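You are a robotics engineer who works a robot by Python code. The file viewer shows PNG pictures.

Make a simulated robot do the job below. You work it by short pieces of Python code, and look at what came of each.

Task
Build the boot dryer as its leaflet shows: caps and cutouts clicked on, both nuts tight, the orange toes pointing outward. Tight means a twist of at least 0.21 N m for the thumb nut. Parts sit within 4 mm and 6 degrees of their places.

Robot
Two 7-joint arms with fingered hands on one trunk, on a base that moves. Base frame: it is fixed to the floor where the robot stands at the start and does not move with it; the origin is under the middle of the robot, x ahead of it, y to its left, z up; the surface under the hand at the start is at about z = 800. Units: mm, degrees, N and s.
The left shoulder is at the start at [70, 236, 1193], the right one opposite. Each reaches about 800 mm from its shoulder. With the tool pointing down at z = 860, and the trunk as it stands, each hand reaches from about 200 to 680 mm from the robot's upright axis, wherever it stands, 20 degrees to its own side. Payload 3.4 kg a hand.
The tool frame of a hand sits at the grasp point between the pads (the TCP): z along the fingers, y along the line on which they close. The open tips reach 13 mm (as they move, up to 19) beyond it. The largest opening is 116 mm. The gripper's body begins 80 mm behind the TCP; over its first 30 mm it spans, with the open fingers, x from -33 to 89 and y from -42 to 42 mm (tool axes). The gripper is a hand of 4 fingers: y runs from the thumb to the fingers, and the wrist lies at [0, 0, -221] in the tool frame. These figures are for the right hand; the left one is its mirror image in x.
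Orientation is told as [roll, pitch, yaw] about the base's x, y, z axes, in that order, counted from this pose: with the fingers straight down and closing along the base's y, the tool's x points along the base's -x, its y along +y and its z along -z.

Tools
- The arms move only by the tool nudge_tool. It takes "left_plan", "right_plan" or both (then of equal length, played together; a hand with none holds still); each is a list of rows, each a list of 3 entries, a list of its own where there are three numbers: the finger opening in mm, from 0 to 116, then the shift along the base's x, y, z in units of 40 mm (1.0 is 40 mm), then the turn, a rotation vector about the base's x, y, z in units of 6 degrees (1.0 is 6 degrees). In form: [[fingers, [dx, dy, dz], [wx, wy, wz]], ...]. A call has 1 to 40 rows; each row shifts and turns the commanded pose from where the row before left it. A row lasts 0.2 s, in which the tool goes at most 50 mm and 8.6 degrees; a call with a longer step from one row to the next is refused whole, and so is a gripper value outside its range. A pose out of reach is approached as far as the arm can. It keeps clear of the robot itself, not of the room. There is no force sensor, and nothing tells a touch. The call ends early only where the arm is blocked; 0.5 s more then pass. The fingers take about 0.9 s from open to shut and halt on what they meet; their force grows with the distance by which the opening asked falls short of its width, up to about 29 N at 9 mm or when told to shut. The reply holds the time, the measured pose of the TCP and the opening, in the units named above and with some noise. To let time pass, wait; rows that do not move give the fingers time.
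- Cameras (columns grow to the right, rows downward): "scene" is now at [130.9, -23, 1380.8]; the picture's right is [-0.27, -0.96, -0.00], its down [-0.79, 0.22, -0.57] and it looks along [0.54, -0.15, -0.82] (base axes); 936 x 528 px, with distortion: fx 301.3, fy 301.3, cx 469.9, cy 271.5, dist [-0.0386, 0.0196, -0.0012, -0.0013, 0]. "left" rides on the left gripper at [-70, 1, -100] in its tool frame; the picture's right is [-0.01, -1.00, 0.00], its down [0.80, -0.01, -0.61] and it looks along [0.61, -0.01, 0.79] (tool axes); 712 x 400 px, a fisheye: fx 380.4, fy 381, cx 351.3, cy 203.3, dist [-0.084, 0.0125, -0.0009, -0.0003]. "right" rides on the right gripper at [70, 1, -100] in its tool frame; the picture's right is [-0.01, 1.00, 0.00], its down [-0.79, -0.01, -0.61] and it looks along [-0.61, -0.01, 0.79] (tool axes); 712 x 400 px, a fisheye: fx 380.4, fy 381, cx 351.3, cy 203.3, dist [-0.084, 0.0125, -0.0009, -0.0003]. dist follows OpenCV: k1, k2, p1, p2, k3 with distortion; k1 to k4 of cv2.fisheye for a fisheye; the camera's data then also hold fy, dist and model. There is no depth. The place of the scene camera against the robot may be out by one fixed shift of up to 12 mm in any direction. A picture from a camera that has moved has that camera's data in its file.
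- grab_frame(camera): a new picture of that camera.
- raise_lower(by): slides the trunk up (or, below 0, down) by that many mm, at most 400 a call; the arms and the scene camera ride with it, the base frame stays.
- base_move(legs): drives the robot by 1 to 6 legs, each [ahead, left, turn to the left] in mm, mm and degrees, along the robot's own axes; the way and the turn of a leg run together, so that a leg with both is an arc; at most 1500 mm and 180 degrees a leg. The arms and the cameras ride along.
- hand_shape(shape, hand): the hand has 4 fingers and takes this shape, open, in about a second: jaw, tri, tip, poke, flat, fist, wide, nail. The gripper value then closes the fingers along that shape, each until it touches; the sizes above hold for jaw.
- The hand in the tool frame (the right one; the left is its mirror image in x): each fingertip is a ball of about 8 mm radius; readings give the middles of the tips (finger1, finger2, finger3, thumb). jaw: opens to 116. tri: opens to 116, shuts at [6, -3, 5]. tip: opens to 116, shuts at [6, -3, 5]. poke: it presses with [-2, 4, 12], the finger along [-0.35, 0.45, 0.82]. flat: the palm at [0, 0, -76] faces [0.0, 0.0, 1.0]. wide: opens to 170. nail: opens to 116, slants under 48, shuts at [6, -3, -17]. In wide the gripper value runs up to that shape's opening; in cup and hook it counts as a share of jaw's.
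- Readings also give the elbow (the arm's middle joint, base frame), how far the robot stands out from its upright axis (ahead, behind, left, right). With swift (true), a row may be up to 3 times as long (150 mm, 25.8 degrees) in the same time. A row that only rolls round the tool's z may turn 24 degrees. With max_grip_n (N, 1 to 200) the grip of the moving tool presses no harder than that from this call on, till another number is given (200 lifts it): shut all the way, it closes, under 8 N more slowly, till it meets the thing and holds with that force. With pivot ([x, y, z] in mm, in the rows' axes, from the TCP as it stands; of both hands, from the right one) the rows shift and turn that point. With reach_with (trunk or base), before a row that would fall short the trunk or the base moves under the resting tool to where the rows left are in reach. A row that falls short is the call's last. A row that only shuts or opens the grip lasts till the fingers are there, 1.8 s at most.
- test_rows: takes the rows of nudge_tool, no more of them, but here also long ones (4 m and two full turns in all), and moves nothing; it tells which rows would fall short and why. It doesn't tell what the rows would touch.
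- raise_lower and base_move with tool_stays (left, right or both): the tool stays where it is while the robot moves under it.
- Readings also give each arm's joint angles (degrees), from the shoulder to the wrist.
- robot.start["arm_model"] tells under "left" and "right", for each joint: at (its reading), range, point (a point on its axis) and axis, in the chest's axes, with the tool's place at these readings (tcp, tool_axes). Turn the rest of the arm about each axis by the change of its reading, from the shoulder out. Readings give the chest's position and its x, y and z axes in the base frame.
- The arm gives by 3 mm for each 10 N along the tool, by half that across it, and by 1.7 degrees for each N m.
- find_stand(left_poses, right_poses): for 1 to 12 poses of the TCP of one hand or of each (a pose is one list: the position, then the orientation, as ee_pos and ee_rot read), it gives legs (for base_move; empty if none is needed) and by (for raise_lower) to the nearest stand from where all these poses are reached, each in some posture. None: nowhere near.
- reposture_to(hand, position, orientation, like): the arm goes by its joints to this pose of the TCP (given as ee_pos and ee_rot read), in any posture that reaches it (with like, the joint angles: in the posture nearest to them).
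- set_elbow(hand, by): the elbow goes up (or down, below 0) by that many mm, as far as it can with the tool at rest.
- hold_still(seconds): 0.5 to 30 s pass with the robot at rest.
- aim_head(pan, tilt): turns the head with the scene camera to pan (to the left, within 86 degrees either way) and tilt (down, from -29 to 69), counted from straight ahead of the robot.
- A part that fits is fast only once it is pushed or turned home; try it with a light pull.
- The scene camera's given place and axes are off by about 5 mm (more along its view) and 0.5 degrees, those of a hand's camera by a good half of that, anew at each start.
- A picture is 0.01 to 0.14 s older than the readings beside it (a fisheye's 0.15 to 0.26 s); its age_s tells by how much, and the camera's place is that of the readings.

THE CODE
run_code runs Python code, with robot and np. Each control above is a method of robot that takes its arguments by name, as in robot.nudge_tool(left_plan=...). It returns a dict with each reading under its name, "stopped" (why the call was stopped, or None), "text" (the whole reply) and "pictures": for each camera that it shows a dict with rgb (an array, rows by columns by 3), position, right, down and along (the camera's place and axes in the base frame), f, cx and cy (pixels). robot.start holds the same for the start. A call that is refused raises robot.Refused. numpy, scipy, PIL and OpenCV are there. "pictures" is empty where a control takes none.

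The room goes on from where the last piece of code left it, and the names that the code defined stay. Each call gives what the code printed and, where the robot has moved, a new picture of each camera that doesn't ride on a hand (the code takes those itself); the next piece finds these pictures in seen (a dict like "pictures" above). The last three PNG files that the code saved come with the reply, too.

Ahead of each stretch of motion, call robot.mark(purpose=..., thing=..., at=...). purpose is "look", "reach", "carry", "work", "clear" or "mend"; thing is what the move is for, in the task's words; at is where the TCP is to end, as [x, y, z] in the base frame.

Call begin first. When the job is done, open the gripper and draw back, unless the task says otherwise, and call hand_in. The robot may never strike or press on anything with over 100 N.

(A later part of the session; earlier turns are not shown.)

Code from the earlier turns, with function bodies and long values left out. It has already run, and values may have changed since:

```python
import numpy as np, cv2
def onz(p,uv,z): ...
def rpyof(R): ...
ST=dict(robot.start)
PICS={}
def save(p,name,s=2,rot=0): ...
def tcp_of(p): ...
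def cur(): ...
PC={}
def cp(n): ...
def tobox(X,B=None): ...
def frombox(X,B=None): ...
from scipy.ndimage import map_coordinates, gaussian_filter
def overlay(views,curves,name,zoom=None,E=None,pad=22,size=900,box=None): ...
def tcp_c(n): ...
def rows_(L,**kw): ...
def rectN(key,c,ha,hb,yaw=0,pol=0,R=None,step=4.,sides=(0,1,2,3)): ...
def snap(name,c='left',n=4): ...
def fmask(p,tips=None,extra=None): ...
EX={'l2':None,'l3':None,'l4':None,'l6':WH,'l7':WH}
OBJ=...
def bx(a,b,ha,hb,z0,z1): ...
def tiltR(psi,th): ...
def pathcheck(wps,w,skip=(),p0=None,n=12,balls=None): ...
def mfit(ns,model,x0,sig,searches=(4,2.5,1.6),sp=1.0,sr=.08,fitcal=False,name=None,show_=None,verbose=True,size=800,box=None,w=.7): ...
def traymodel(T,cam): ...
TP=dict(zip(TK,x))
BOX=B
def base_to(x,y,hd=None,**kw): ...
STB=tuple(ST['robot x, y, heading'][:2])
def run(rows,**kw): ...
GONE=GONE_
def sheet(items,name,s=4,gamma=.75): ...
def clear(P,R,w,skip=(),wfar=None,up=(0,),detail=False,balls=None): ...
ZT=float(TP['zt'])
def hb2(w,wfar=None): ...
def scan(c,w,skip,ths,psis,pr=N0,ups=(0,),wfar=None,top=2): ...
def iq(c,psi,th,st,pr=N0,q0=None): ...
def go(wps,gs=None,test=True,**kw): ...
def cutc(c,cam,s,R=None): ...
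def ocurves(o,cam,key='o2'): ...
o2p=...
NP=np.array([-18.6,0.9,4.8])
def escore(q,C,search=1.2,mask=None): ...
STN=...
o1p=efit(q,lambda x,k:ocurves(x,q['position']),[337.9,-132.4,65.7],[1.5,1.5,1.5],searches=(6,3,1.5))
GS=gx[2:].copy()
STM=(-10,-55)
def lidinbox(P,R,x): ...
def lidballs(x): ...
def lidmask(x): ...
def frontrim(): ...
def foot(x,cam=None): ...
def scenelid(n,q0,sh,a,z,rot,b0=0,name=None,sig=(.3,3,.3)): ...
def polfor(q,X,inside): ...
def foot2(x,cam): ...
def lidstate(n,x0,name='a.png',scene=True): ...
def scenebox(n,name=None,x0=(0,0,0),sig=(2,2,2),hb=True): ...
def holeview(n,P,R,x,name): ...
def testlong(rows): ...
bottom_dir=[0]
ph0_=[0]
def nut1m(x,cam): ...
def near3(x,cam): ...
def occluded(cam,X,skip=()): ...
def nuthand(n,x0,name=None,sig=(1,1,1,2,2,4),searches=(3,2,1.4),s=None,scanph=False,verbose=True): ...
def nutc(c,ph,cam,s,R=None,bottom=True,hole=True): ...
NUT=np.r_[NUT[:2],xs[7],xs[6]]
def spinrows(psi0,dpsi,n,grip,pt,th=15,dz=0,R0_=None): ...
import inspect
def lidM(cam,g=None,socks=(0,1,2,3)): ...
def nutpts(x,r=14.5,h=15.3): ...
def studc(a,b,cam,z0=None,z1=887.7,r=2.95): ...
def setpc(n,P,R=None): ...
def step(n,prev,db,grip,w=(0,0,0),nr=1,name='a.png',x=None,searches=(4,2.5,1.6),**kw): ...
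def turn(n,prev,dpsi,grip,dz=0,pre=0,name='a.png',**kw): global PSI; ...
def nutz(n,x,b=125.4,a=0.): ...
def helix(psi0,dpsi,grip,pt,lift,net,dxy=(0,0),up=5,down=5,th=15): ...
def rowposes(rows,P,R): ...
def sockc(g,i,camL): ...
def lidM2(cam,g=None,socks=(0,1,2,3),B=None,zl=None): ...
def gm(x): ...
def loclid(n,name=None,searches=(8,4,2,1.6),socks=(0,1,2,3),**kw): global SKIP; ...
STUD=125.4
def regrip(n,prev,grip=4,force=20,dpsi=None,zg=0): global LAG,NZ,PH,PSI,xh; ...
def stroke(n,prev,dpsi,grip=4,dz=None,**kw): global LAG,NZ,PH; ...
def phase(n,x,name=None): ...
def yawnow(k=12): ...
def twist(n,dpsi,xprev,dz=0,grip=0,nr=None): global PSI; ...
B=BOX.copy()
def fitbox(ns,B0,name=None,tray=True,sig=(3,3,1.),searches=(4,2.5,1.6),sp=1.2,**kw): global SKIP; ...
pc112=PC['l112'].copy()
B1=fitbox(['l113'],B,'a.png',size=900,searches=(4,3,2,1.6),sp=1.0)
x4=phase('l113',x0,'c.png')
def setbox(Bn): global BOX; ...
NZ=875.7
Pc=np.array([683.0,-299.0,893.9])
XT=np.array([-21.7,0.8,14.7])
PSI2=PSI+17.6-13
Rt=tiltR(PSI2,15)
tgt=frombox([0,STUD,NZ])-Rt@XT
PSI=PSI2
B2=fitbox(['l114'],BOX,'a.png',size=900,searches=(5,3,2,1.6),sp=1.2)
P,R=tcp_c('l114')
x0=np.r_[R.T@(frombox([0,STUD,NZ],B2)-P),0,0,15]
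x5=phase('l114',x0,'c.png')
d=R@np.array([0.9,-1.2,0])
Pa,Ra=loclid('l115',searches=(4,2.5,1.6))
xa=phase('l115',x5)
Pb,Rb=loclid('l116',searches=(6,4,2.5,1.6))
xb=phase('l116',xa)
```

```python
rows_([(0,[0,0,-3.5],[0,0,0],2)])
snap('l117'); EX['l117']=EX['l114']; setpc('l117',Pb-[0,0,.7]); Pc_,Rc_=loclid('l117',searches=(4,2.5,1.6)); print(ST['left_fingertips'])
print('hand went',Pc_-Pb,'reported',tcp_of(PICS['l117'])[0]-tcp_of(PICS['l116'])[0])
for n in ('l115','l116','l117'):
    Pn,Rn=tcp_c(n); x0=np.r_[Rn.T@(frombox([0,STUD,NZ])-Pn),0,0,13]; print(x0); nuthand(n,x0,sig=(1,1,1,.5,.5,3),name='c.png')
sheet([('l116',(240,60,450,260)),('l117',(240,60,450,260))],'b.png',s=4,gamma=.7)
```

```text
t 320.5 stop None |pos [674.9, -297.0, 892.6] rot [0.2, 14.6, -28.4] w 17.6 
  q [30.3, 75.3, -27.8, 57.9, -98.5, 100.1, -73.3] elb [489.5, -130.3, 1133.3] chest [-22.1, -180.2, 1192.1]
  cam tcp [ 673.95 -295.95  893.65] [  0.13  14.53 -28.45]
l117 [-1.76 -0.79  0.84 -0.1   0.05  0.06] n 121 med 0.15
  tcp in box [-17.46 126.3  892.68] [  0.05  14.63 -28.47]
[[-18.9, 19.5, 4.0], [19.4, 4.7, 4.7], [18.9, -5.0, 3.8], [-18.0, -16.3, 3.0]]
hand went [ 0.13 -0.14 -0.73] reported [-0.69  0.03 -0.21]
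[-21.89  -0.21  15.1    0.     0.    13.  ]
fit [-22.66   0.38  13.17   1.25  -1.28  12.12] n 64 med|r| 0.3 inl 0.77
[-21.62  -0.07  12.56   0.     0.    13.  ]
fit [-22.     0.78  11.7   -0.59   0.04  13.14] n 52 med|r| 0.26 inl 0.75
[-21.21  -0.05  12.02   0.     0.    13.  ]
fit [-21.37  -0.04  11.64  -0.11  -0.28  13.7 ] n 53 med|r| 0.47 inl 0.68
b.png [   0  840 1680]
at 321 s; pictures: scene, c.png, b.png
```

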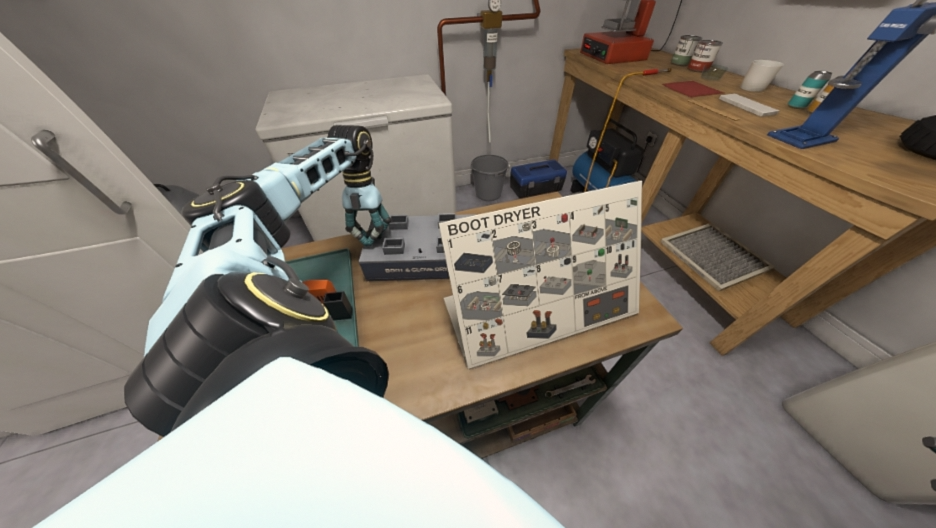

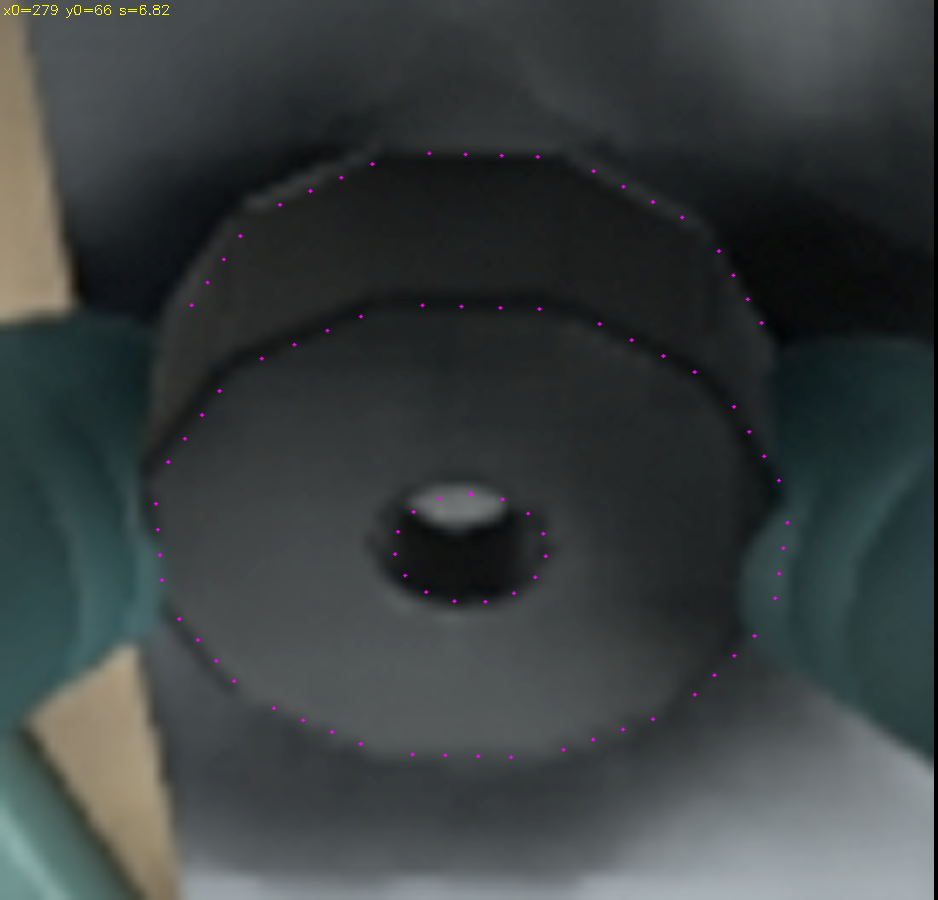

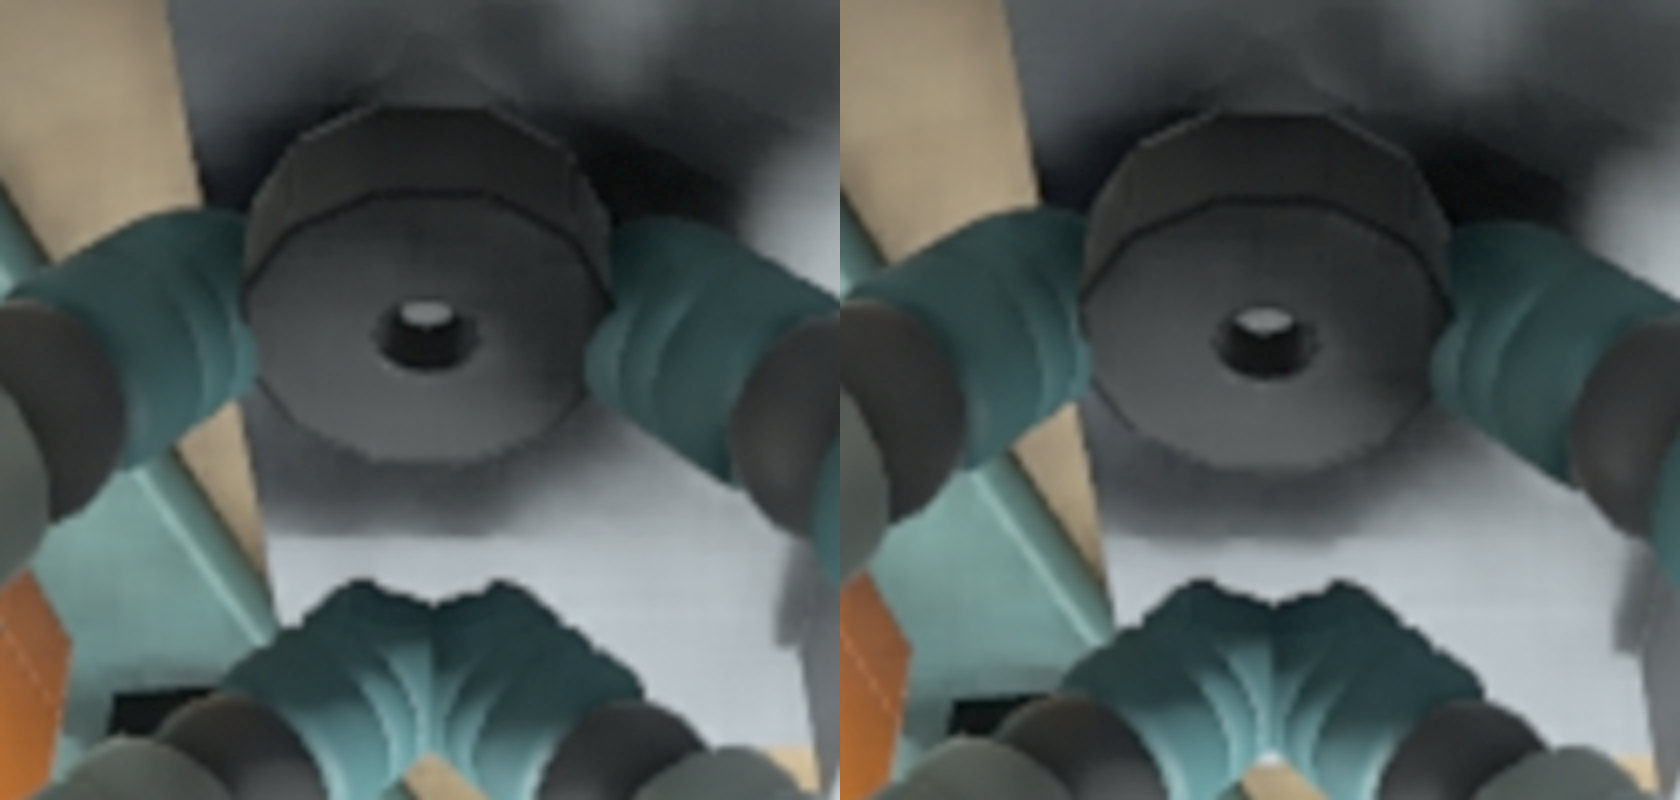

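```python
xh=np.array([-21.2,0.5,12.3,0,0,13])
rows=[[0.,[0,0,3.5/40],[0,0,0]]]*2+spinrows(PSI,-14,4,0,xh[:3]); run(rows); PSI-=14
snap('l118'); EX['l118']=nutpts(xh); PC['l118']=pc112.copy()
B3=fitbox(['l118'],BOX,'a.png',size=900,searches=(6,4,3,2,1.6),sp=1.2)
P,R=tcp_c('l118'); x0=np.r_[R.T@(frombox([0,STUD,NZ],B3)-P),0,0,15]; print(P,x0,rpyof(R),PSI,ST['left_fingertips']); x6=phase('l118',x0,'c.png'); print(x6)
sheet([('l117',(240,60,450,260)),('l118',(240,60,450,260))],'b.png',s=4,gamma=.7)
```

```text
t 322.2 stop None |pos [677.6, -291.9, 894.7] rot [0.2, 15.1, -41.7] w 17.4 
  q [31.2, 75.7, -29.5, 59.8, -100.6, 101.0, -84.8] elb [490.3, -126.8, 1138.1] chest [-21.9, -180.5, 1191.0]
  rows 6 cam tcp [ 675.66 -291.96  894.95] [  0.25  14.96 -41.77]
l118 [ 1.34  0.98  2.27 -0.    0.36 -0.31] n 333 med 0.4
x [ 630.6  -416.    -26.13]
shift in box axes [-4.33 -2.34] -0.4767390287209139 left stud [ -3.29 123.05]
[ 672.5  -291.94  894.33] [-21.79   0.1   13.46   0.     0.    15.  ] [  0.27  14.96 -41.29] -42.299999999999976 [[-18.9, 19.5, 4.0], [19.4, 4.7, 4.7], [18.9, -5.0, 3.8], [-19.1, -17.1, 2.5]]
[-22.48   1.2   11.58  -0.31  -0.21  24.52]
b.png [   0  840 1680]
at 322 s; pictures: scene, a.png, c.png, b.png
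```

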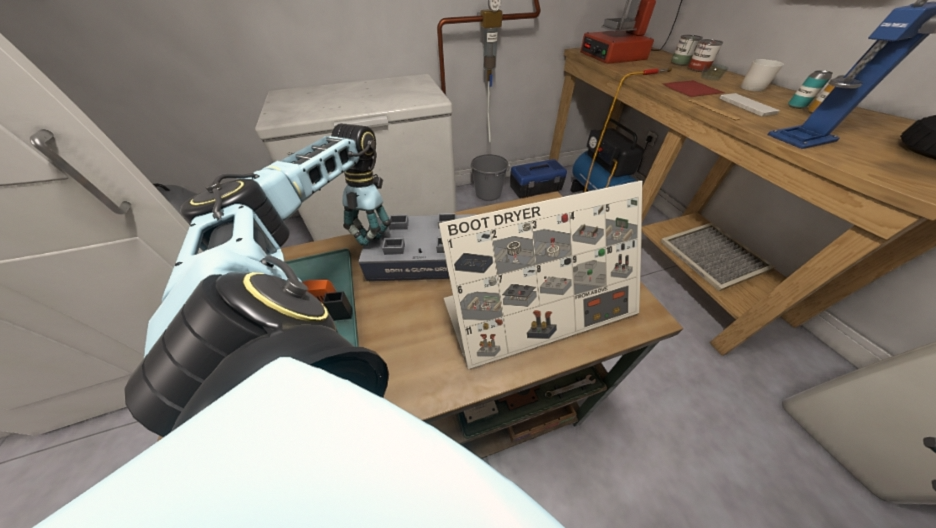

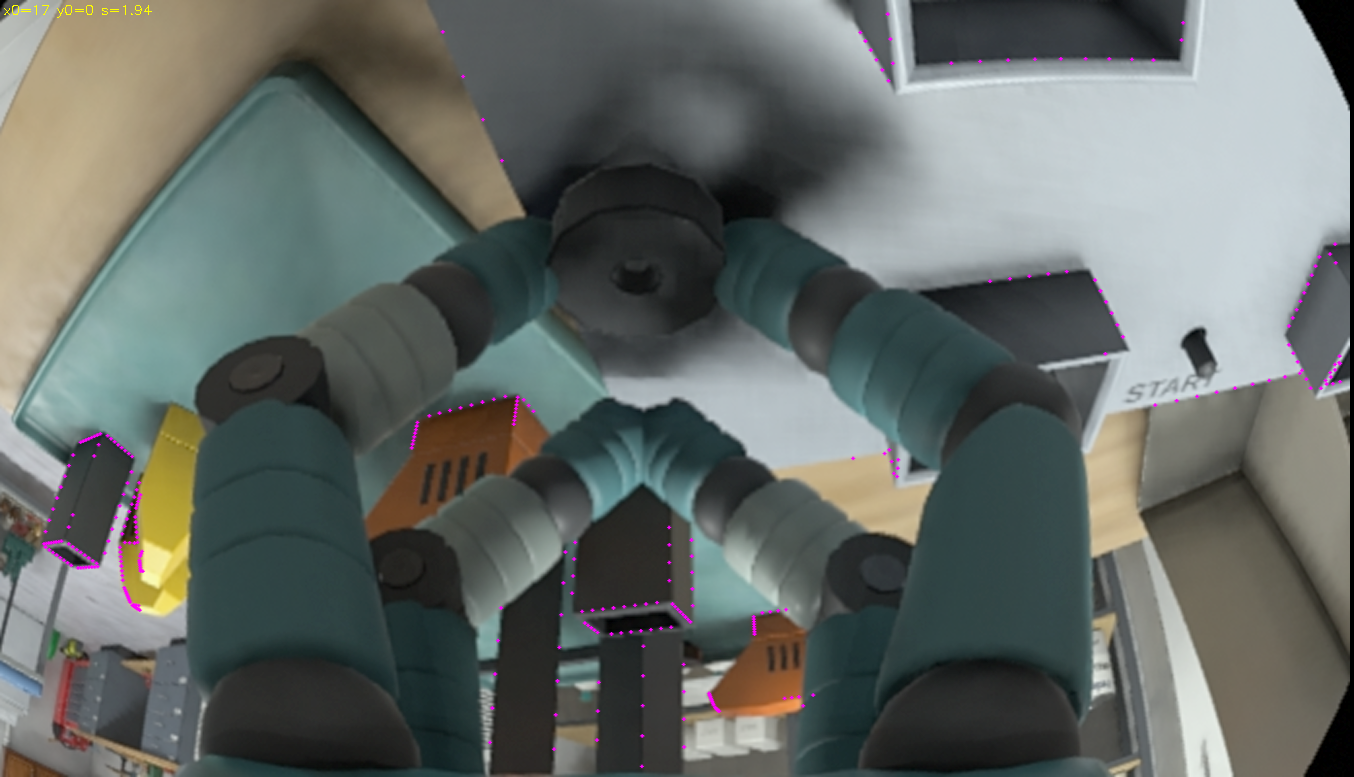

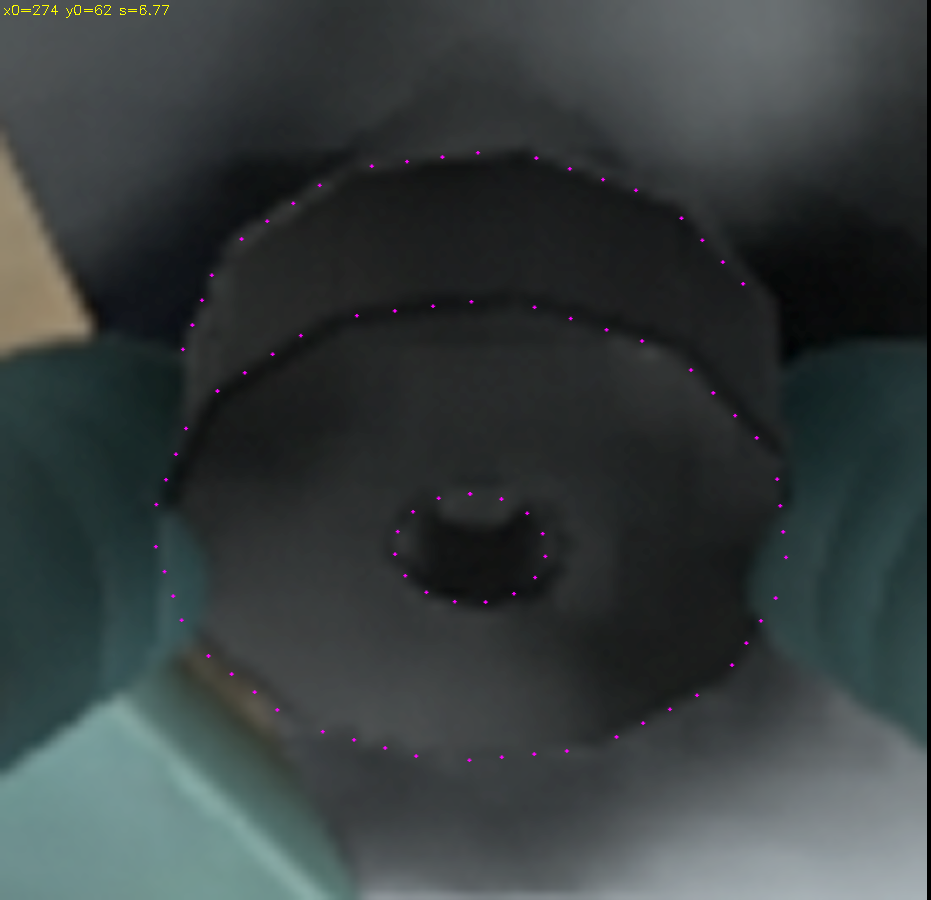

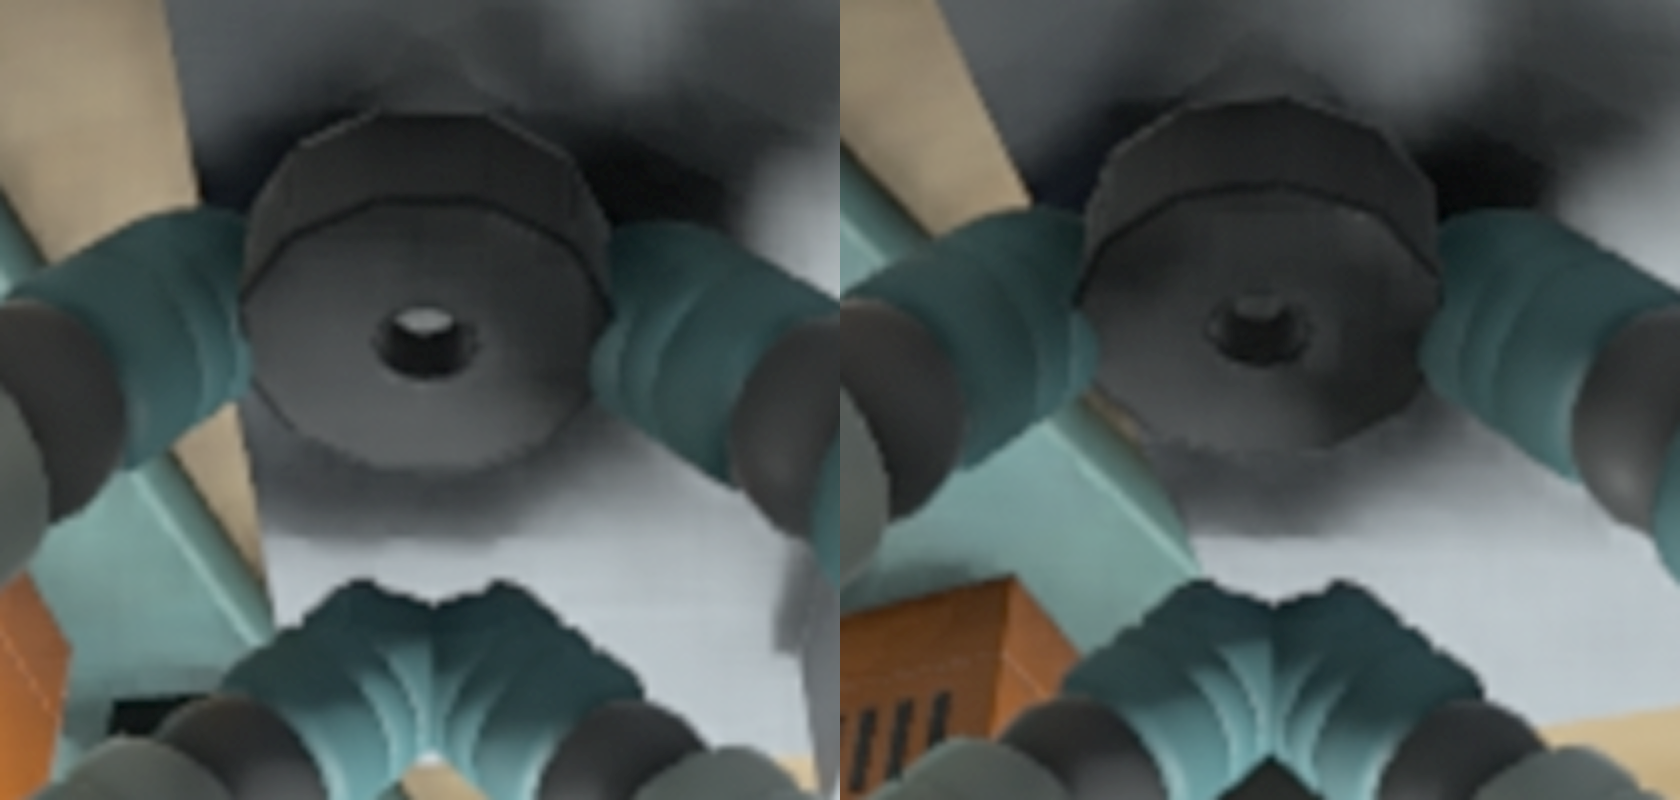

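```python
y0=rpyof(tcp_of(PICS['l118'])[1]); e0=ST['left_ee_rot']; q0=np.array(ST['left_joint angles'])
robot.mark(purpose='clear',thing='thumb nut',at=[float(v) for v in cur()[0]+[0,0,30]])
rows_([(36,[0,0,1.5],[0,0,0],1),(36,[0,0,0],[0,0,0],2)],max_grip_n=200)
snap('l119'); y1=rpyof(tcp_of(PICS['l119'])[1]); print(y0,y1,e0,ST['left_ee_rot'],np.array(ST['left_joint angles'])-q0,ST['left_fingertips'])
EX['l119']=nutpts(xh)
def gridloc(n,rng=4,socks=(0,1,2,3),dz=(0,)):
    P,R=tcp_c(n); m=fmask(PICS[n],extra=EX.get(n)); q0=cp(n); C=[c for o,Cc in lidM2(q0['position'],socks=socks) for c in Cc]; out=[]
    for dx in np.arange(-rng,rng+.1,1):
        for dy in np.arange(-rng,rng+.1,1):
            for z in dz:
                q=dict(q0); q['position']=q0['position']+[dx,dy,z]; q['_f']=PICS[n].setdefault('_f',[gaussian_filter(q['rgb'][...,c].astype(np.float32),0.5) for c in range(3)])
                out.append((escore(q,C,1.5,m),dx,dy,z))
    out.sort(reverse=True); print([tuple(round(float(v),1) for v in o) for o in out[:4]]); setpc(n,P+out[0][1:],R)
setpc('l119',tcp_of(PICS['l119'])[0]+[0,0,-1]); gridloc('l119')
Pq,Rq=loclid('l119','a.png',size=900,searches=(2.5,1.6)); print(Pq,tcp_of(PICS['l119'])[0])
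x7=phase('l119',np.r_[Rq.T@(frombox([0,STUD,NZ])-Pq),0,0,15],'c.png'); print(x7)
```

```text
t 323.4 stop None |pos [677.2, -293.5, 894.7] rot [-0.1, 15.2, -42.3] w 45.4 
  q [31.3, 75.8, -29.5, 59.8, -100.6, 101.1, -85.4] elb [492.5, -130.8, 1137.2] chest [-18.7, -180.9, 1192.4]
  cam tcp [ 677.14 -292.76  894.25] [ -0.17  14.96 -42.4 ]
[  0.25  14.96 -41.77] [ -0.19  14.96 -42.41] [0.2, 15.1, -41.7] [-0.1, 15.2, -42.3] [ 0.1  0.1  0.   0.   0.   0.1 -0.6] [[-19.5, 26.7, 4.0], [18.8, 26.0, 4.2], [18.2, -25.3, 4.1], [-18.8, -34.9, 4.7]]
[(33.6, -2.0, 1.0, 0.0), (33.0, -3.0, 0.0, 0.0), (28.5, -1.0, 1.0, 0.0), (27.6, -3.0, 1.0, 0.0)]
l119 [-0.07  0.44  1.09 -0.04  0.05  0.09] n 87 med 0.13
  tcp in box [-16.91 129.28 894.09] [ -0.29  15.   -42.45]
[ 676.23 -291.9   894.09] [ 677.14 -292.66  894.34]
[-22.02   1.9   11.83   1.21  -0.53  26.26]
at 324 s; pictures: scene, a.png, c.png
```

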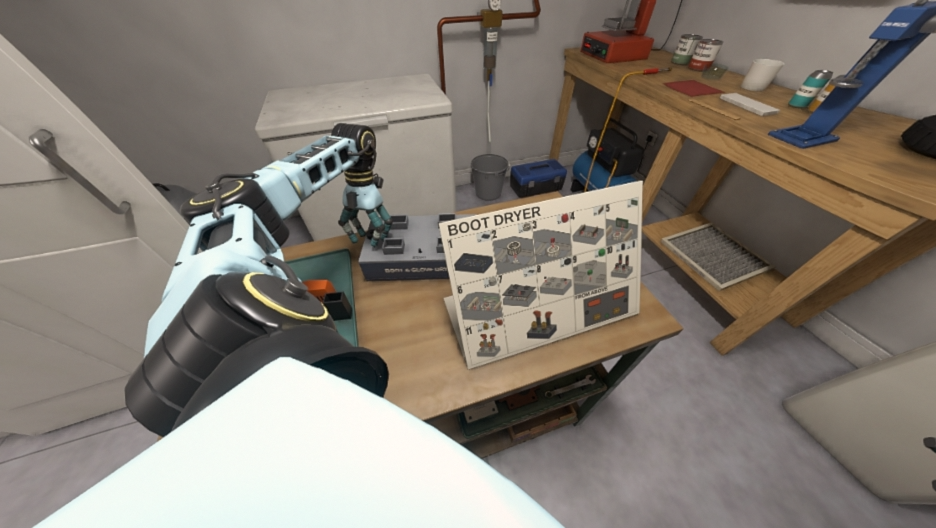

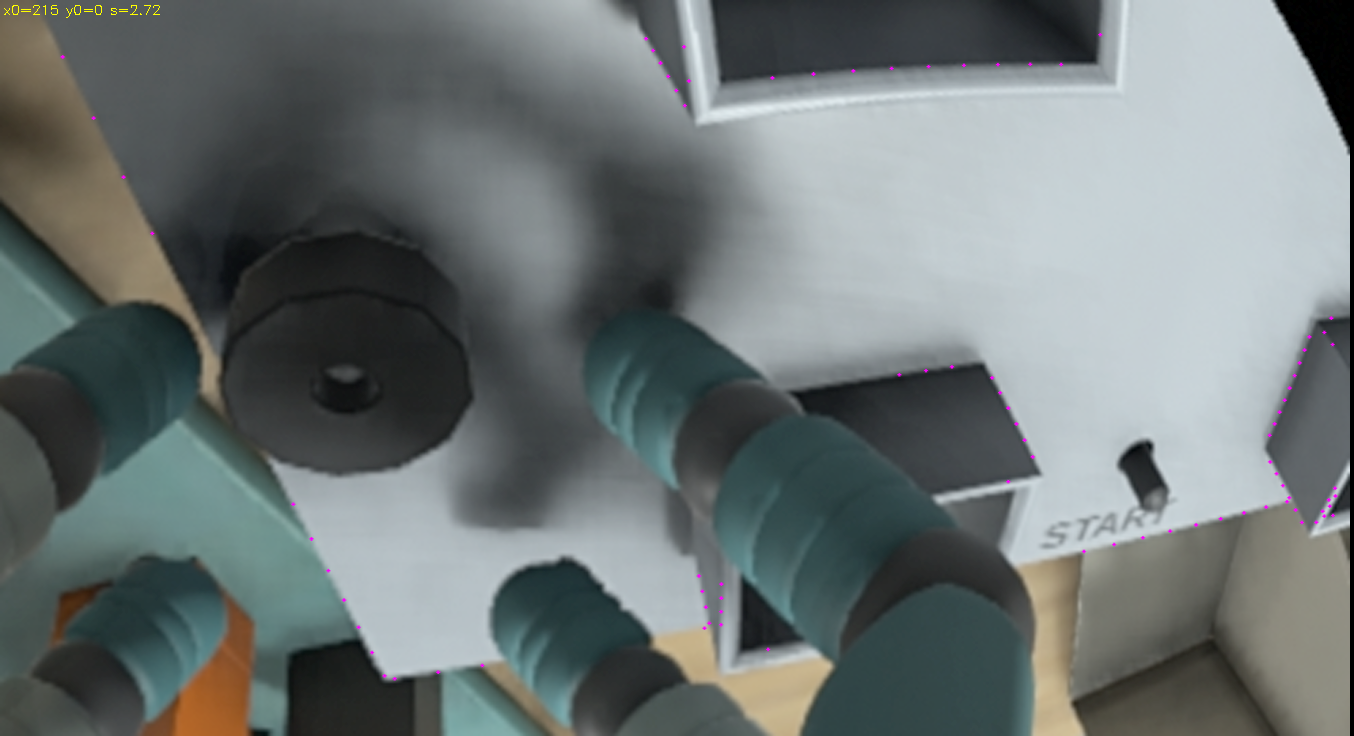

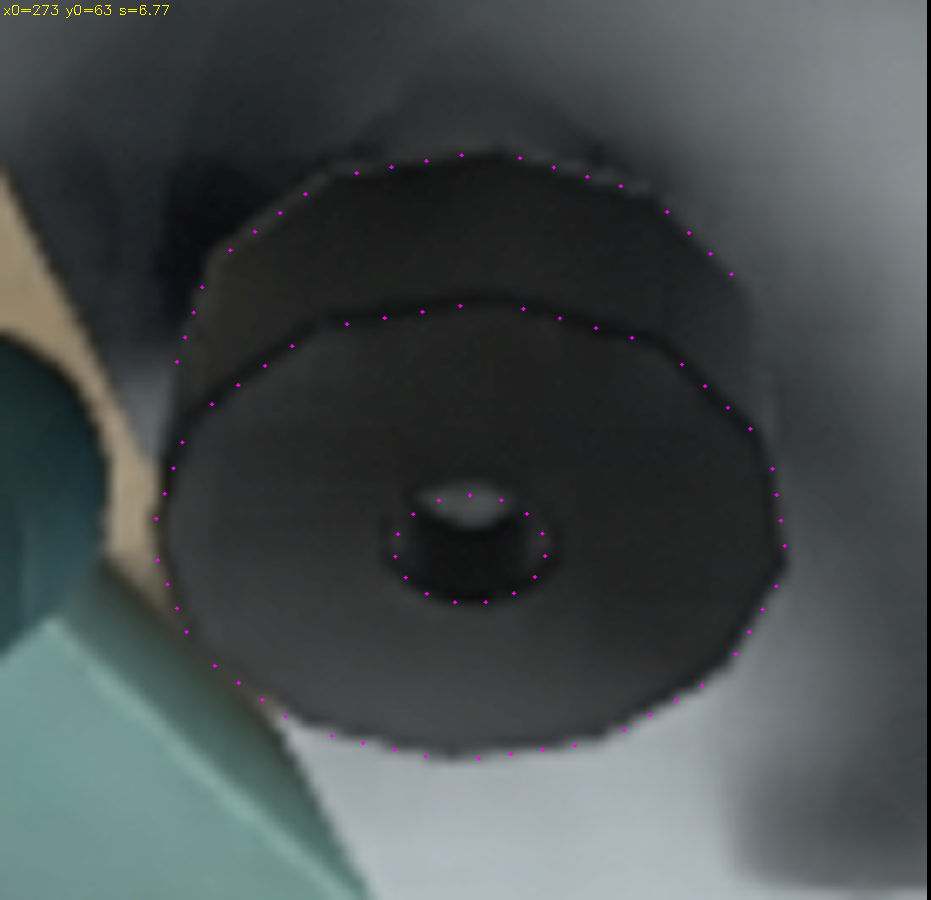

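```python
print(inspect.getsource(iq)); print(ST['robot x, y, heading'],ST['chest position'])
c=np.array([344.2,-45.3,ZT+9.5])
scan(c,40,('nut1','floor'),[15],range(-180,180,5),pr=NP,ups=(0,20,60),top=5)
print([k for k in PICS][-60:])
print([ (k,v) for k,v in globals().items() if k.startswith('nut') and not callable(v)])
```

```text
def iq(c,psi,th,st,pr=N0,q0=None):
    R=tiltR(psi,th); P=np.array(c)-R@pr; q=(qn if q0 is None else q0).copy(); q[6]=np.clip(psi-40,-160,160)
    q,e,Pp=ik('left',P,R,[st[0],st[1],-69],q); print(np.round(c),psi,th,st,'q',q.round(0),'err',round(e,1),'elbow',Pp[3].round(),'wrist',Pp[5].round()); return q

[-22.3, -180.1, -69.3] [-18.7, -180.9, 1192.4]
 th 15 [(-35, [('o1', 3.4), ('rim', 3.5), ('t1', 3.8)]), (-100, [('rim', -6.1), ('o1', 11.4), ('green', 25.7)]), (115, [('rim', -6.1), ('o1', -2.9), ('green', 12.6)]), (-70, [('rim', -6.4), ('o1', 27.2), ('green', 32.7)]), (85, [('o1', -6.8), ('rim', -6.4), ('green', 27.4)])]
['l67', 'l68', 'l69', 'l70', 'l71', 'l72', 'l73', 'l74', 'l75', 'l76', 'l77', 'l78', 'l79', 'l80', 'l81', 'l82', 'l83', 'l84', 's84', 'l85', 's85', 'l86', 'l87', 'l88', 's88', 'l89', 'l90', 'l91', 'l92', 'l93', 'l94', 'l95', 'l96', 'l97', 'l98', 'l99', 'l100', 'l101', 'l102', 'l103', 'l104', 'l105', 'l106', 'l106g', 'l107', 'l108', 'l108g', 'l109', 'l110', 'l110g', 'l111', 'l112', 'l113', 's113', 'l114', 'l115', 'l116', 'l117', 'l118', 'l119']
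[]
at 324 s; pictures: none, as the robot has not moved
```

```python
for w in (36,):
  for th in (15,20,25):
    B=hb2(w); print('th',th)
    for psi in list(range(-60,1,5))+list(range(130,215,10)):
        R=tiltR(psi,th); P=c-R@NP; print('  ',psi,clear(P,R,w,skip=('nut1','floor'),up=(0,15,40,80),balls=B,detail=True))
```

```text
th 15
   -60 [('rim', -4.6), ('o1', 20.9), ('t1', 25.6)]
   -55 [('rim', -3.1), ('o1', 17.6), ('t1', 19.8)]
   -50 [('rim', -1.4), ('o1', 14.2), ('t1', 15.0)]
   -45 [('rim', 0.4), ('t1', 10.7), ('o1', 10.7)]
   -40 [('rim', 2.4), ('t1', 7.0), ('o1', 7.1)]
   -35 [('o1', 3.4), ('rim', 3.5), ('t1', 3.8)]
   -30 [('o1', -0.2), ('t1', 2.1), ('rim', 3.4)]
   -25 [('o1', -4.2), ('rim', 3.5), ('t1', 4.1)]
   -20 [('o1', -7.9), ('t1', 2.6), ('rim', 4.0)]
   -15 [('o1', -11.2), ('t1', 2.2), ('rim', 5.0)]
   -10 [('o1', -13.7), ('t1', 5.5), ('rim', 6.1)]
   -5 [('o1', -15.8), ('rim', 4.8), ('t1', 11.2)]
   0 [('o1', -16.3), ('rim', 3.8), ('t1', 18.0)]
   130 [('o1', -10.2), ('rim', -1.0), ('green', 13.2)]
   140 [('o1', -12.7), ('rim', 2.4), ('green', 16.2)]
   150 [('o1', -15.5), ('rim', 6.1), ('green', 21.5)]
   160 [('o1', -16.0), ('rim', 10.3), ('green', 28.2)]
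   170 [('o1', -15.0), ('rim', 14.5), ('green', 22.6)]
   180 [('o1', -11.0), ('rim', 9.7), ('green', 17.3)]
   190 [('o1', -8.1), ('rim', 5.3), ('green', 14.3)]
   200 [('o1', -13.0), ('rim', 1.3), ('green', 14.0)]
   210 [('o1', -16.3), ('rim', -2.1), ('green', 16.6)]
th 20
   -60 [('rim', -4.6), ('o1', 16.3), ('t1', 22.1)]
   -55 [('rim', -3.1), ('o1', 12.8), ('t1', 14.5)]
   -50 [('rim', -1.4), ('t1', 8.1), ('o1', 9.5)]
   -45 [('rim', 0.4), ('t1', 3.3), ('o1', 5.8)]
   -40 [('t1', -0.9), ('o1', 2.4), ('rim', 2.4)]
   -35 [('t1', -4.5), ('o1', -1.4), ('rim', 4.5)]
   -30 [('t1', -7.2), ('o1', -4.7), ('rim', 6.6)]
   -25 [('o1', -8.6), ('t1', -3.9), ('rim', 6.6)]
   -20 [('o1', -11.2), ('t1', -6.5), ('rim', 6.8)]
   -15 [('o1', -13.9), ('t1', -6.1), ('rim', 7.5)]
   -10 [('o1', -16.9), ('t1', 0.5), ('rim', 8.3)]
   -5 [('o1', -16.9), ('rim', 7.3), ('t1', 8.5)]
   0 [('o1', -16.9), ('rim', 6.7), ('t1', 16.9)]
   130 [('o1', -9.1), ('rim', -1.1), ('green', 15.2)]
   140 [('o1', -12.5), ('rim', 2.1), ('green', 18.2)]
   150 [('o1', -16.3), ('rim', 5.8), ('green', 23.3)]
   160 [('o1', -15.8), ('rim', 9.9), ('green', 29.7)]
   170 [('o1', -15.1), ('rim', 14.0), ('green', 24.3)]
   180 [('o1', -10.7), ('rim', 9.3), ('green', 19.3)]
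   190 [('o1', -6.4), ('rim', 5.0), ('green', 16.3)]
   200 [('o1', -10.7), ('rim', 1.2), ('green', 15.9)]
   210 [('o1', -16.9), ('rim', -2.2), ('green', 18.0)]
th 25
   -60 [('rim', -4.6), ('o1', 11.4), ('t1', 20.7)]
   -55 [('rim', -3.1), ('o1', 7.9), ('t1', 11.7)]
   -50 [('rim', -1.4), ('t1', 3.2), ('o1', 4.5)]
   -45 [('t1', -3.5), ('rim', 0.4), ('o1', 0.9)]
   -40 [('t1', -8.2), ('o1', -2.3), ('rim', 2.4)]
   -35 [('t1', -12.1), ('o1', -6.2), ('rim', 4.4)]
   -30 [('t1', -15.3), ('o1', -8.7), ('rim', 6.6)]
   -25 [('o1', -11.8), ('t1', -11.6), ('rim', 8.9)]
   -20 [('o1', -15.1), ('t1', -14.9), ('rim', 9.7)]
   -15 [('o1', -17.0), ('t1', -9.6), ('rim', 10.1)]
   -10 [('o1', -17.0), ('t1', -0.6), ('rim', 10.6)]
   -5 [('o1', -17.0), ('t1', 8.5), ('rim', 10.0)]
   0 [('o1', -16.5), ('rim', 9.6), ('t1', 15.0)]
   130 [('o1', -8.1), ('rim', -1.2), ('green', 17.7)]
   140 [('o1', -11.6), ('rim', 1.8), ('green', 20.6)]
   150 [('o1', -15.6), ('rim', 5.3), ('green', 25.5)]
   160 [('o1', -15.2), ('rim', 9.3), ('green', 31.7)]
   170 [('o1', -14.1), ('rim', 13.4), ('green', 26.5)]
   180 [('o1', -10.9), ('rim', 8.8), ('green', 21.7)]
   190 [('o1', -7.7), ('rim', 4.6), ('green', 18.8)]
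   200 [('o1', -10.3), ('rim', 0.9), ('green', 18.1)]
   210 [('o1', -15.5), ('rim', -2.4), ('green', 19.9)]
at 324 s; pictures: none, as the robot has not moved
```

```python
res=[]
for th in (11,13,15):
  for h in (10,11):
    for psi in range(-44,-29,2):
        R=tiltR(psi,th); P=np.array([344.2,-45.3,ZT+h])-R@NP; cl=clear(P,R,34,skip=('nut1','floor'),up=(0,15,40,80),balls=hb2(34),detail=True); res.append((cl[0][1],th,h,psi,cl))
for r in sorted(res,reverse=True)[:10]: print(r)
for up in (0,60,120,180):
    for st in (STB,STM,STN):
        print(up,end=' '); iq([344.2,-45.3,ZT+10.5-up],-38,15,st,pr=NP)
for up in (0,60,120,180):
    for psi in (200,120,30,-50,-135):
        print(up,end=' '); iq(frombox([0,-125.4,888-up]),psi,15,STB,pr=NP)
```

```text
(4.4, 15, 11, -36, [('t1', 4.4), ('o1', 4.7), ('rim', 4.8)])
(4.0, 15, 11, -38, [('rim', 4.0), ('t1', 5.6), ('o1', 6.1)])
(4.0, 15, 10, -36, [('rim', 4.0), ('o1', 4.3), ('t1', 4.4)])
(3.8, 15, 10, -38, [('rim', 3.8), ('t1', 5.6), ('o1', 5.7)])
(3.8, 13, 11, -38, [('rim', 3.8), ('o1', 8.0), ('t1', 9.0)])
(3.7, 13, 11, -36, [('rim', 3.7), ('o1', 6.6), ('t1', 7.8)])
(3.6, 13, 11, -34, [('rim', 3.6), ('o1', 5.0), ('t1', 6.8)])
(3.4, 13, 11, -32, [('o1', 3.4), ('rim', 3.6), ('t1', 6.1)])
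(3.2, 15, 11, -34, [('o1', 3.2), ('t1', 3.3), ('rim', 4.9)])
(3.2, 15, 11, -40, [('rim', 3.2), ('t1', 7.0), ('o1', 7.6)])
0 [344. -45. 817.] -38 15 (-20.2, -182.2) q [  50.  141. -126.  142. -111.   41.  -61.] err 10.1 elbow [ 342.   60. 1309.] wrist [ 385.  -66. 1035.]
0 [344. -45. 817.] -38 15 (-10, -55) q [  57.  115. -112.  142. -108.   56.  -32.] err 27.9 elbow [ 449.  136. 1232.] wrist [ 402.  -79. 1021.]
0 [344. -45. 817.] -38 15 (-96, 101) q [ 60.  90. -90. 121. -92.  71. -30.] err 0.0 elbow [ 414.  198. 1178.] wrist [ 376.  -71. 1041.]
60 [344. -45. 757.] -38 15 (-20.2, -182.2) q [  58.  129. -138.  135. -125.   38.  -46.] err 0.0 elbow [ 381.   57. 1257.] wrist [376. -71. 981.]
60 [344. -45. 757.] -38 15 (-10, -55) q [  51.  105. -116.  139. -123.   48.  -18.] err 0.0 elbow [ 473.  104. 1210.] wrist [376. -71. 981.]
60 [344. -45. 757.] -38 15 (-96, 101) q [ 54.  83. -93. 113. -96.  63. -30.] err 0.0 elbow [ 417.  175. 1156.] wrist [376. -71. 981.]
120 [344. -45. 697.] -38 15 (-20.2, -182.2) q [  56.  107. -145.  124. -138.   26.  -21.] err 0.0 elbow [ 450.   -3. 1208.] wrist [376. -71. 921.]
120 [344. -45. 697.] -38 15 (-10, -55) q [  40.   91. -112.  127. -128.   40.  -10.] err 0.0 elbow [ 493.   60. 1169.] wrist [376. -71. 921.]
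120 [344. -45. 697.] -38 15 (-96, 101) q [ 48.  75. -94. 103. -99.  56. -32.] err 0.0 elbow [ 415.  150. 1127.] wrist [376. -71. 921.]
180 [344. -45. 637.] -38 15 (-20.2, -182.2) q [  14.   86. -110.  111. -156.   18.   10.] err 0.0 elbow [ 479.  -64. 1147.] wrist [376. -71. 861.]
180 [344. -45. 637.] -38 15 (-10, -55) q [  26.   80. -103.  114. -130.   35.   -7.] err 0.0 elbow [ 492.   36. 1122.] wrist [376. -71. 861.]
180 [344. -45. 637.] -38 15 (-96, 101) q [ 41.  67. -94.  91. -99.  51. -35.] err 0.0 elbow [ 404.  128. 1090.] wrist [376. -71. 861.]
0 [ 581. -529.  888.] 200 15 (-20.2, -182.2) q [  42.   32.  -10.   69. -162.  108.  170.] err 12.4 elbow [ 420. -275. 1037.] wrist [ 553. -539. 1114.]
0 [ 581. -529.  888.] 120 15 (-20.2, -182.2) q [  70.   66.  -78.   79. -103.   69.  114.] err 0.0 elbow [ 494. -199. 1152.] wrist [ 562. -493. 1111.]
0 [ 581. -529.  888.] 30 15 (-20.2, -182.2) q [ 72.  57. -76.  59. -83.  82.   8.] err 0.0 elbow [ 485. -237. 1146.] wrist [ 617. -509. 1111.]
0 [ 581. -529.  888.] -50 15 (-20.2, -182.2) q [ 77.  44. -82.  42. -91.  98. -74.] err 0.0 elbow [ 460. -296. 1150.] wrist [ 607. -560. 1111.]
0 [ 581. -529.  888.] -135 15 (-20.2, -182.2) q [  78.   52.  -86.   64. -107.   91. -143.] err 0.0 elbow [ 476. -265. 1155.] wrist [ 552. -557. 1111.]
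60 [ 581. -529.  828.] 200 15 (-20.2, -182.2) q [  39.   31.  -11.   63. -162.   99.  170.] err 16.6 elbow [ 412. -272. 1025.] wrist [ 557. -538. 1054.]
60 [ 581. -529.  828.] 120 15 (-20.2, -182.2) q [  65.   62.  -80.   74. -104.   61.  114.] err 0.0 elbow [ 489. -209. 1133.] wrist [ 562. -493. 1051.]
60 [ 581. -529.  828.] 30 15 (-20.2, -182.2) q [ 66.  53. -76.  52. -83.  76.   3.] err 0.0 elbow [ 476. -249. 1124.] wrist [ 617. -509. 1051.]
60 [ 581. -529.  828.] -50 15 (-20.2, -182.2) q [ 72.  38. -82.  31. -92.  91. -79.] err 0.0 elbow [ 442. -315. 1125.] wrist [ 607. -560. 1051.]
60 [ 581. -529.  828.] -135 15 (-20.2, -182.2) q [  72.   48.  -87.   58. -107.   84. -144.] err 0.0 elbow [ 467. -276. 1133.] wrist [ 552. -557. 1051.]
120 [ 581. -529.  768.] 200 15 (-20.2, -182.2) q [ 68.  19. -98.   4. -91.  68. 169.] err 35.2 elbow [ 373. -367. 1088.] wrist [ 568. -575.  981.]
120 [ 581. -529.  768.] 120 15 (-20.2, -182.2) q [  60.   57.  -81.   66. -104.   54.  112.] err 0.0 elbow [ 479. -225. 1109.] wrist [ 562. -493.  991.]
120 [ 581. -529.  768.] 30 15 (-20.2, -182.2) q [ 61.  46. -75.  40. -82.  71.  -4.] err 0.0 elbow [ 457. -272. 1097.] wrist [ 617. -509.  991.]
120 [ 581. -529.  768.] -50 15 (-20.2, -182.2) q [ 66.  27. -74.  11. -99.  85. -88.] err 7.2 elbow [ 403. -347. 1099.] wrist [ 601. -554.  994.]
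120 [ 581. -529.  768.] -135 15 (-20.2, -182.2) q [  67.   42.  -89.   47. -106.   76. -146.] err 0.0 elbow [ 449. -294. 1107.] wrist [ 552. -557.  991.]
180 [ 581. -529.  708.] 200 15 (-20.2, -182.2) q [  60.   18.  -49.    4. -139.   61.  170.] err 14.4 elbow [ 371. -361. 1075.] wrist [ 553. -555.  926.]
180 [ 581. -529.  708.] 120 15 (-20.2, -182.2) q [  55.   49.  -82.   53. -102.   47.  107.] err 0.0 elbow [ 460. -248. 1080.] wrist [ 562. -493.  931.]
180 [ 581. -529.  708.] 30 15 (-20.2, -182.2) q [ 58.  30. -65.  11. -87.  68. -19.] err 5.5 elbow [ 409. -324. 1070.] wrist [ 612. -505.  934.]
180 [ 581. -529.  708.] -50 15 (-20.2, -182.2) q [  59.   26.  -61.   11. -109.   78.  -88.] err 26.0 elbow [ 396. -340. 1075.] wrist [ 586. -539.  943.]
180 [ 581. -529.  708.] -135 15 (-20.2, -182.2) q [  61.   28.  -89.   23. -103.   67. -156.] err 0.0 elbow [ 403. -331. 1072.] wrist [ 552. -557.  931.]
at 324 s; pictures: none, as the robot has not moved
```

```python
PN=-37; Rn1=tiltR(PN,15)
w=[(cur()[0]+[0,0,35],None),([600,-268,985],Rn1),([570,-262,992],Rn1)]
print(pathcheck(w,36,skip=('box',),balls=hb2(36)))
robot.mark(purpose='reach',thing='thumb nut',at=[float(v) for v in np.array([344.2,-45.3,ZT+10.5])-Rn1@NP])
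go(w,vmax=40)
base_to(*STN)
snap('l120'); snap('s120','scene'); save(PICS['l120'],'a.png')
```

```text
([('sFL', 12.7), ('sRL', 26.3), ('floor', 72.8)], array([ 677., -293.,  898.]))
t 326.2 stop None |pos [569.9, -262.1, 993.7] rot [0.2, 15.3, -37.1] w 34.9 
  q [26.3, 114.8, -42.9, 100.7, -63.7, 86.6, -65.7] elb [455.5, -48.7, 1286.5] chest [-18.6, -180.9, 1192.3]
  rows 6 cam tcp [ 569.9  -260.83  992.39] [  0.08  15.17 -37.24]
  err [-0.1   1.17  0.39] q [26.3, 114.8, -42.9, 100.7, -63.7, 86.6, -65.7] elbow [455.5, -48.7, 1286.5]
base [-93.5, 97.6, -69.3] None chest [-89.7, 93.2, 1192.7] tcp [500.1  11.6 991.9]
at 328 s; pictures: scene, a.png
```

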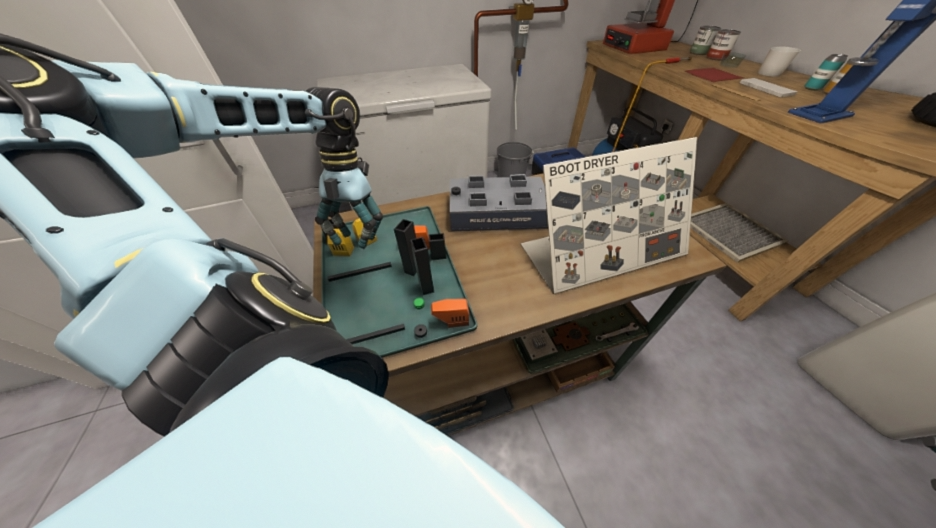

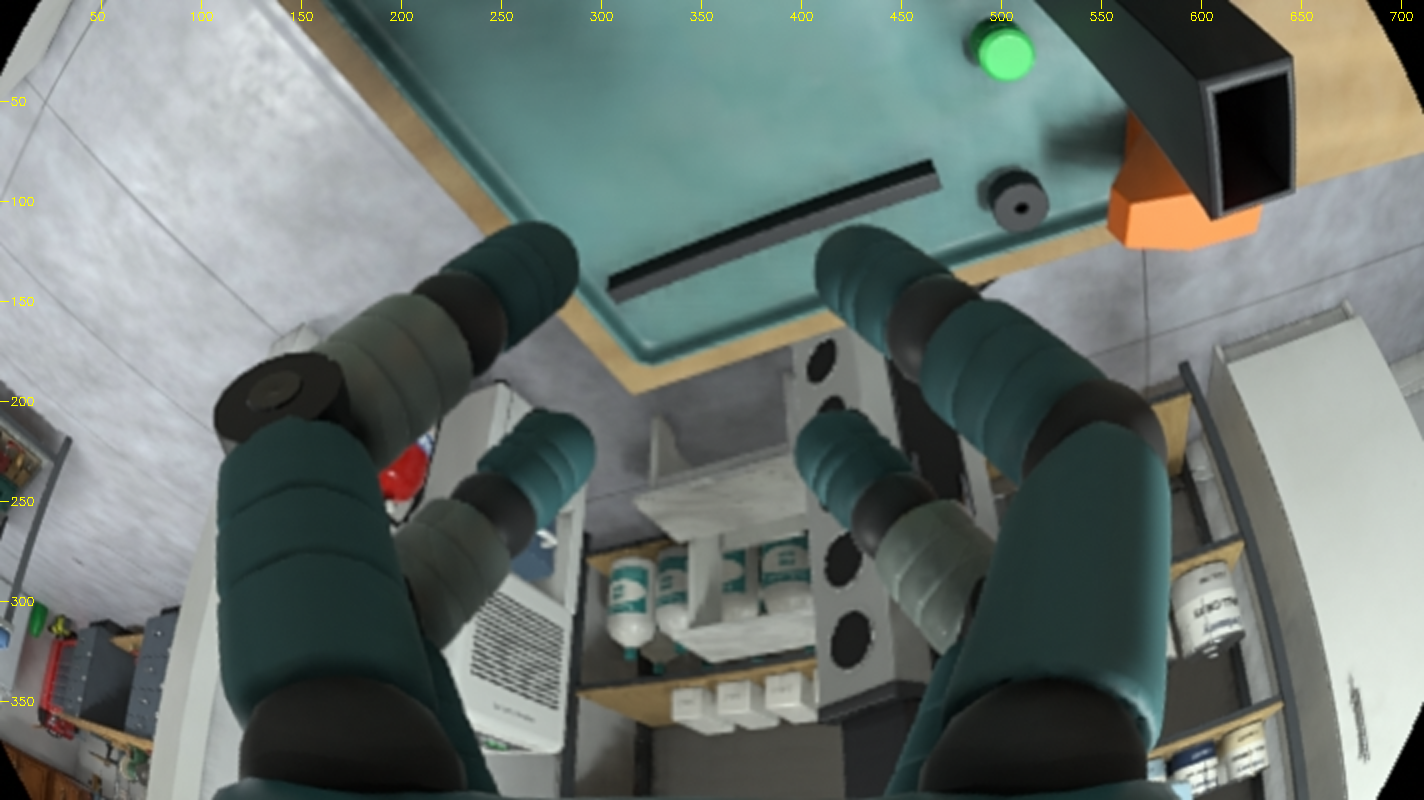

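```python
print(GS, TP['zt'])
def smallM(c,nut=(344.2,-45.3,12.),green=(416.8,-69.8)):
    M=[]
    if 'nut1' not in GONE:
        bottom_dir[0]=np.degrees(np.arctan2(c[1]-nut[1],c[0]-nut[0])); ph0_[0]=12.
        M.append(('nut1',nutc(np.array([nut[0],nut[1],ZT]),nut[2],c,NUT)))
    if 'green' not in GONE: M.append(('green',cutc(np.array([green[0],green[1],ZT]),c,GS)))
    return M
def trayM(c,**kw):
    M=traymodel(TP,c)+smallM(c,**kw)
    for k,p in (('o1',o1p),('o2',o2p)):
        if k not in GONE: M.append((k,ocurves(p,c)))
    return M
def loct(n,name=None,searches=(6,3,1.6),sp=2.,**kw):
    Mo=trayM(cp(n)['position']); mfit([n],lambda x,c:Mo,[],[],searches=searches,sp=sp,name=name,**kw); P,R=tcp_c(n); print('  tcp',P,rpyof(R),'reported',tcp_of(PICS[n])[0]); return P,R
```

```text
[11.98 13.33 10.1  11.59 12.28] 806.8862438598239
at 328 s; pictures: none, as the robot has not moved
```

```python
P,R=loct('l120','a.png',searches=(8,5,3,1.6),size=900)
q=cp('l120')
for nm,u,z in (('bar end top near',(465,83),ZT+11),('bar end top far',(470,93),ZT+11),('bar other',(304,144),ZT+11),('bar other far',(308,151),ZT+11),('bar bottom',(465,79),ZT)):
    print(nm,onz(q,u,z))
def objc(k): 
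    return [c for o in OBJ[k] for z in (o[6],) for c,_ in rectN('o%s%d'%(k,int(o[2])),[o[0],o[1],z],o[2],o[3],yaw=o[4],step=8)]
overlay([q],[objc('rim')+objc('o1')],'b.png',box=(420,0,660,180),size=900)
```

```text
l120 [-0.47  0.9   1.84 -0.11  0.14  0.06] n 208 med 0.54
  tcp [498.43  13.06 991.65] [  0.02  15.51 -37.33] reported [500.05  11.63 991.87]
bar end top near [383.2  -17.82 817.89]
bar end top far [371.43 -17.06 817.89]
bar other [405.53 135.24 817.89]
bar other far [396.36 138.33 817.89]
bar bottom [378.73 -18.54 806.89]
at 328 s; pictures: a.png, b.png
```

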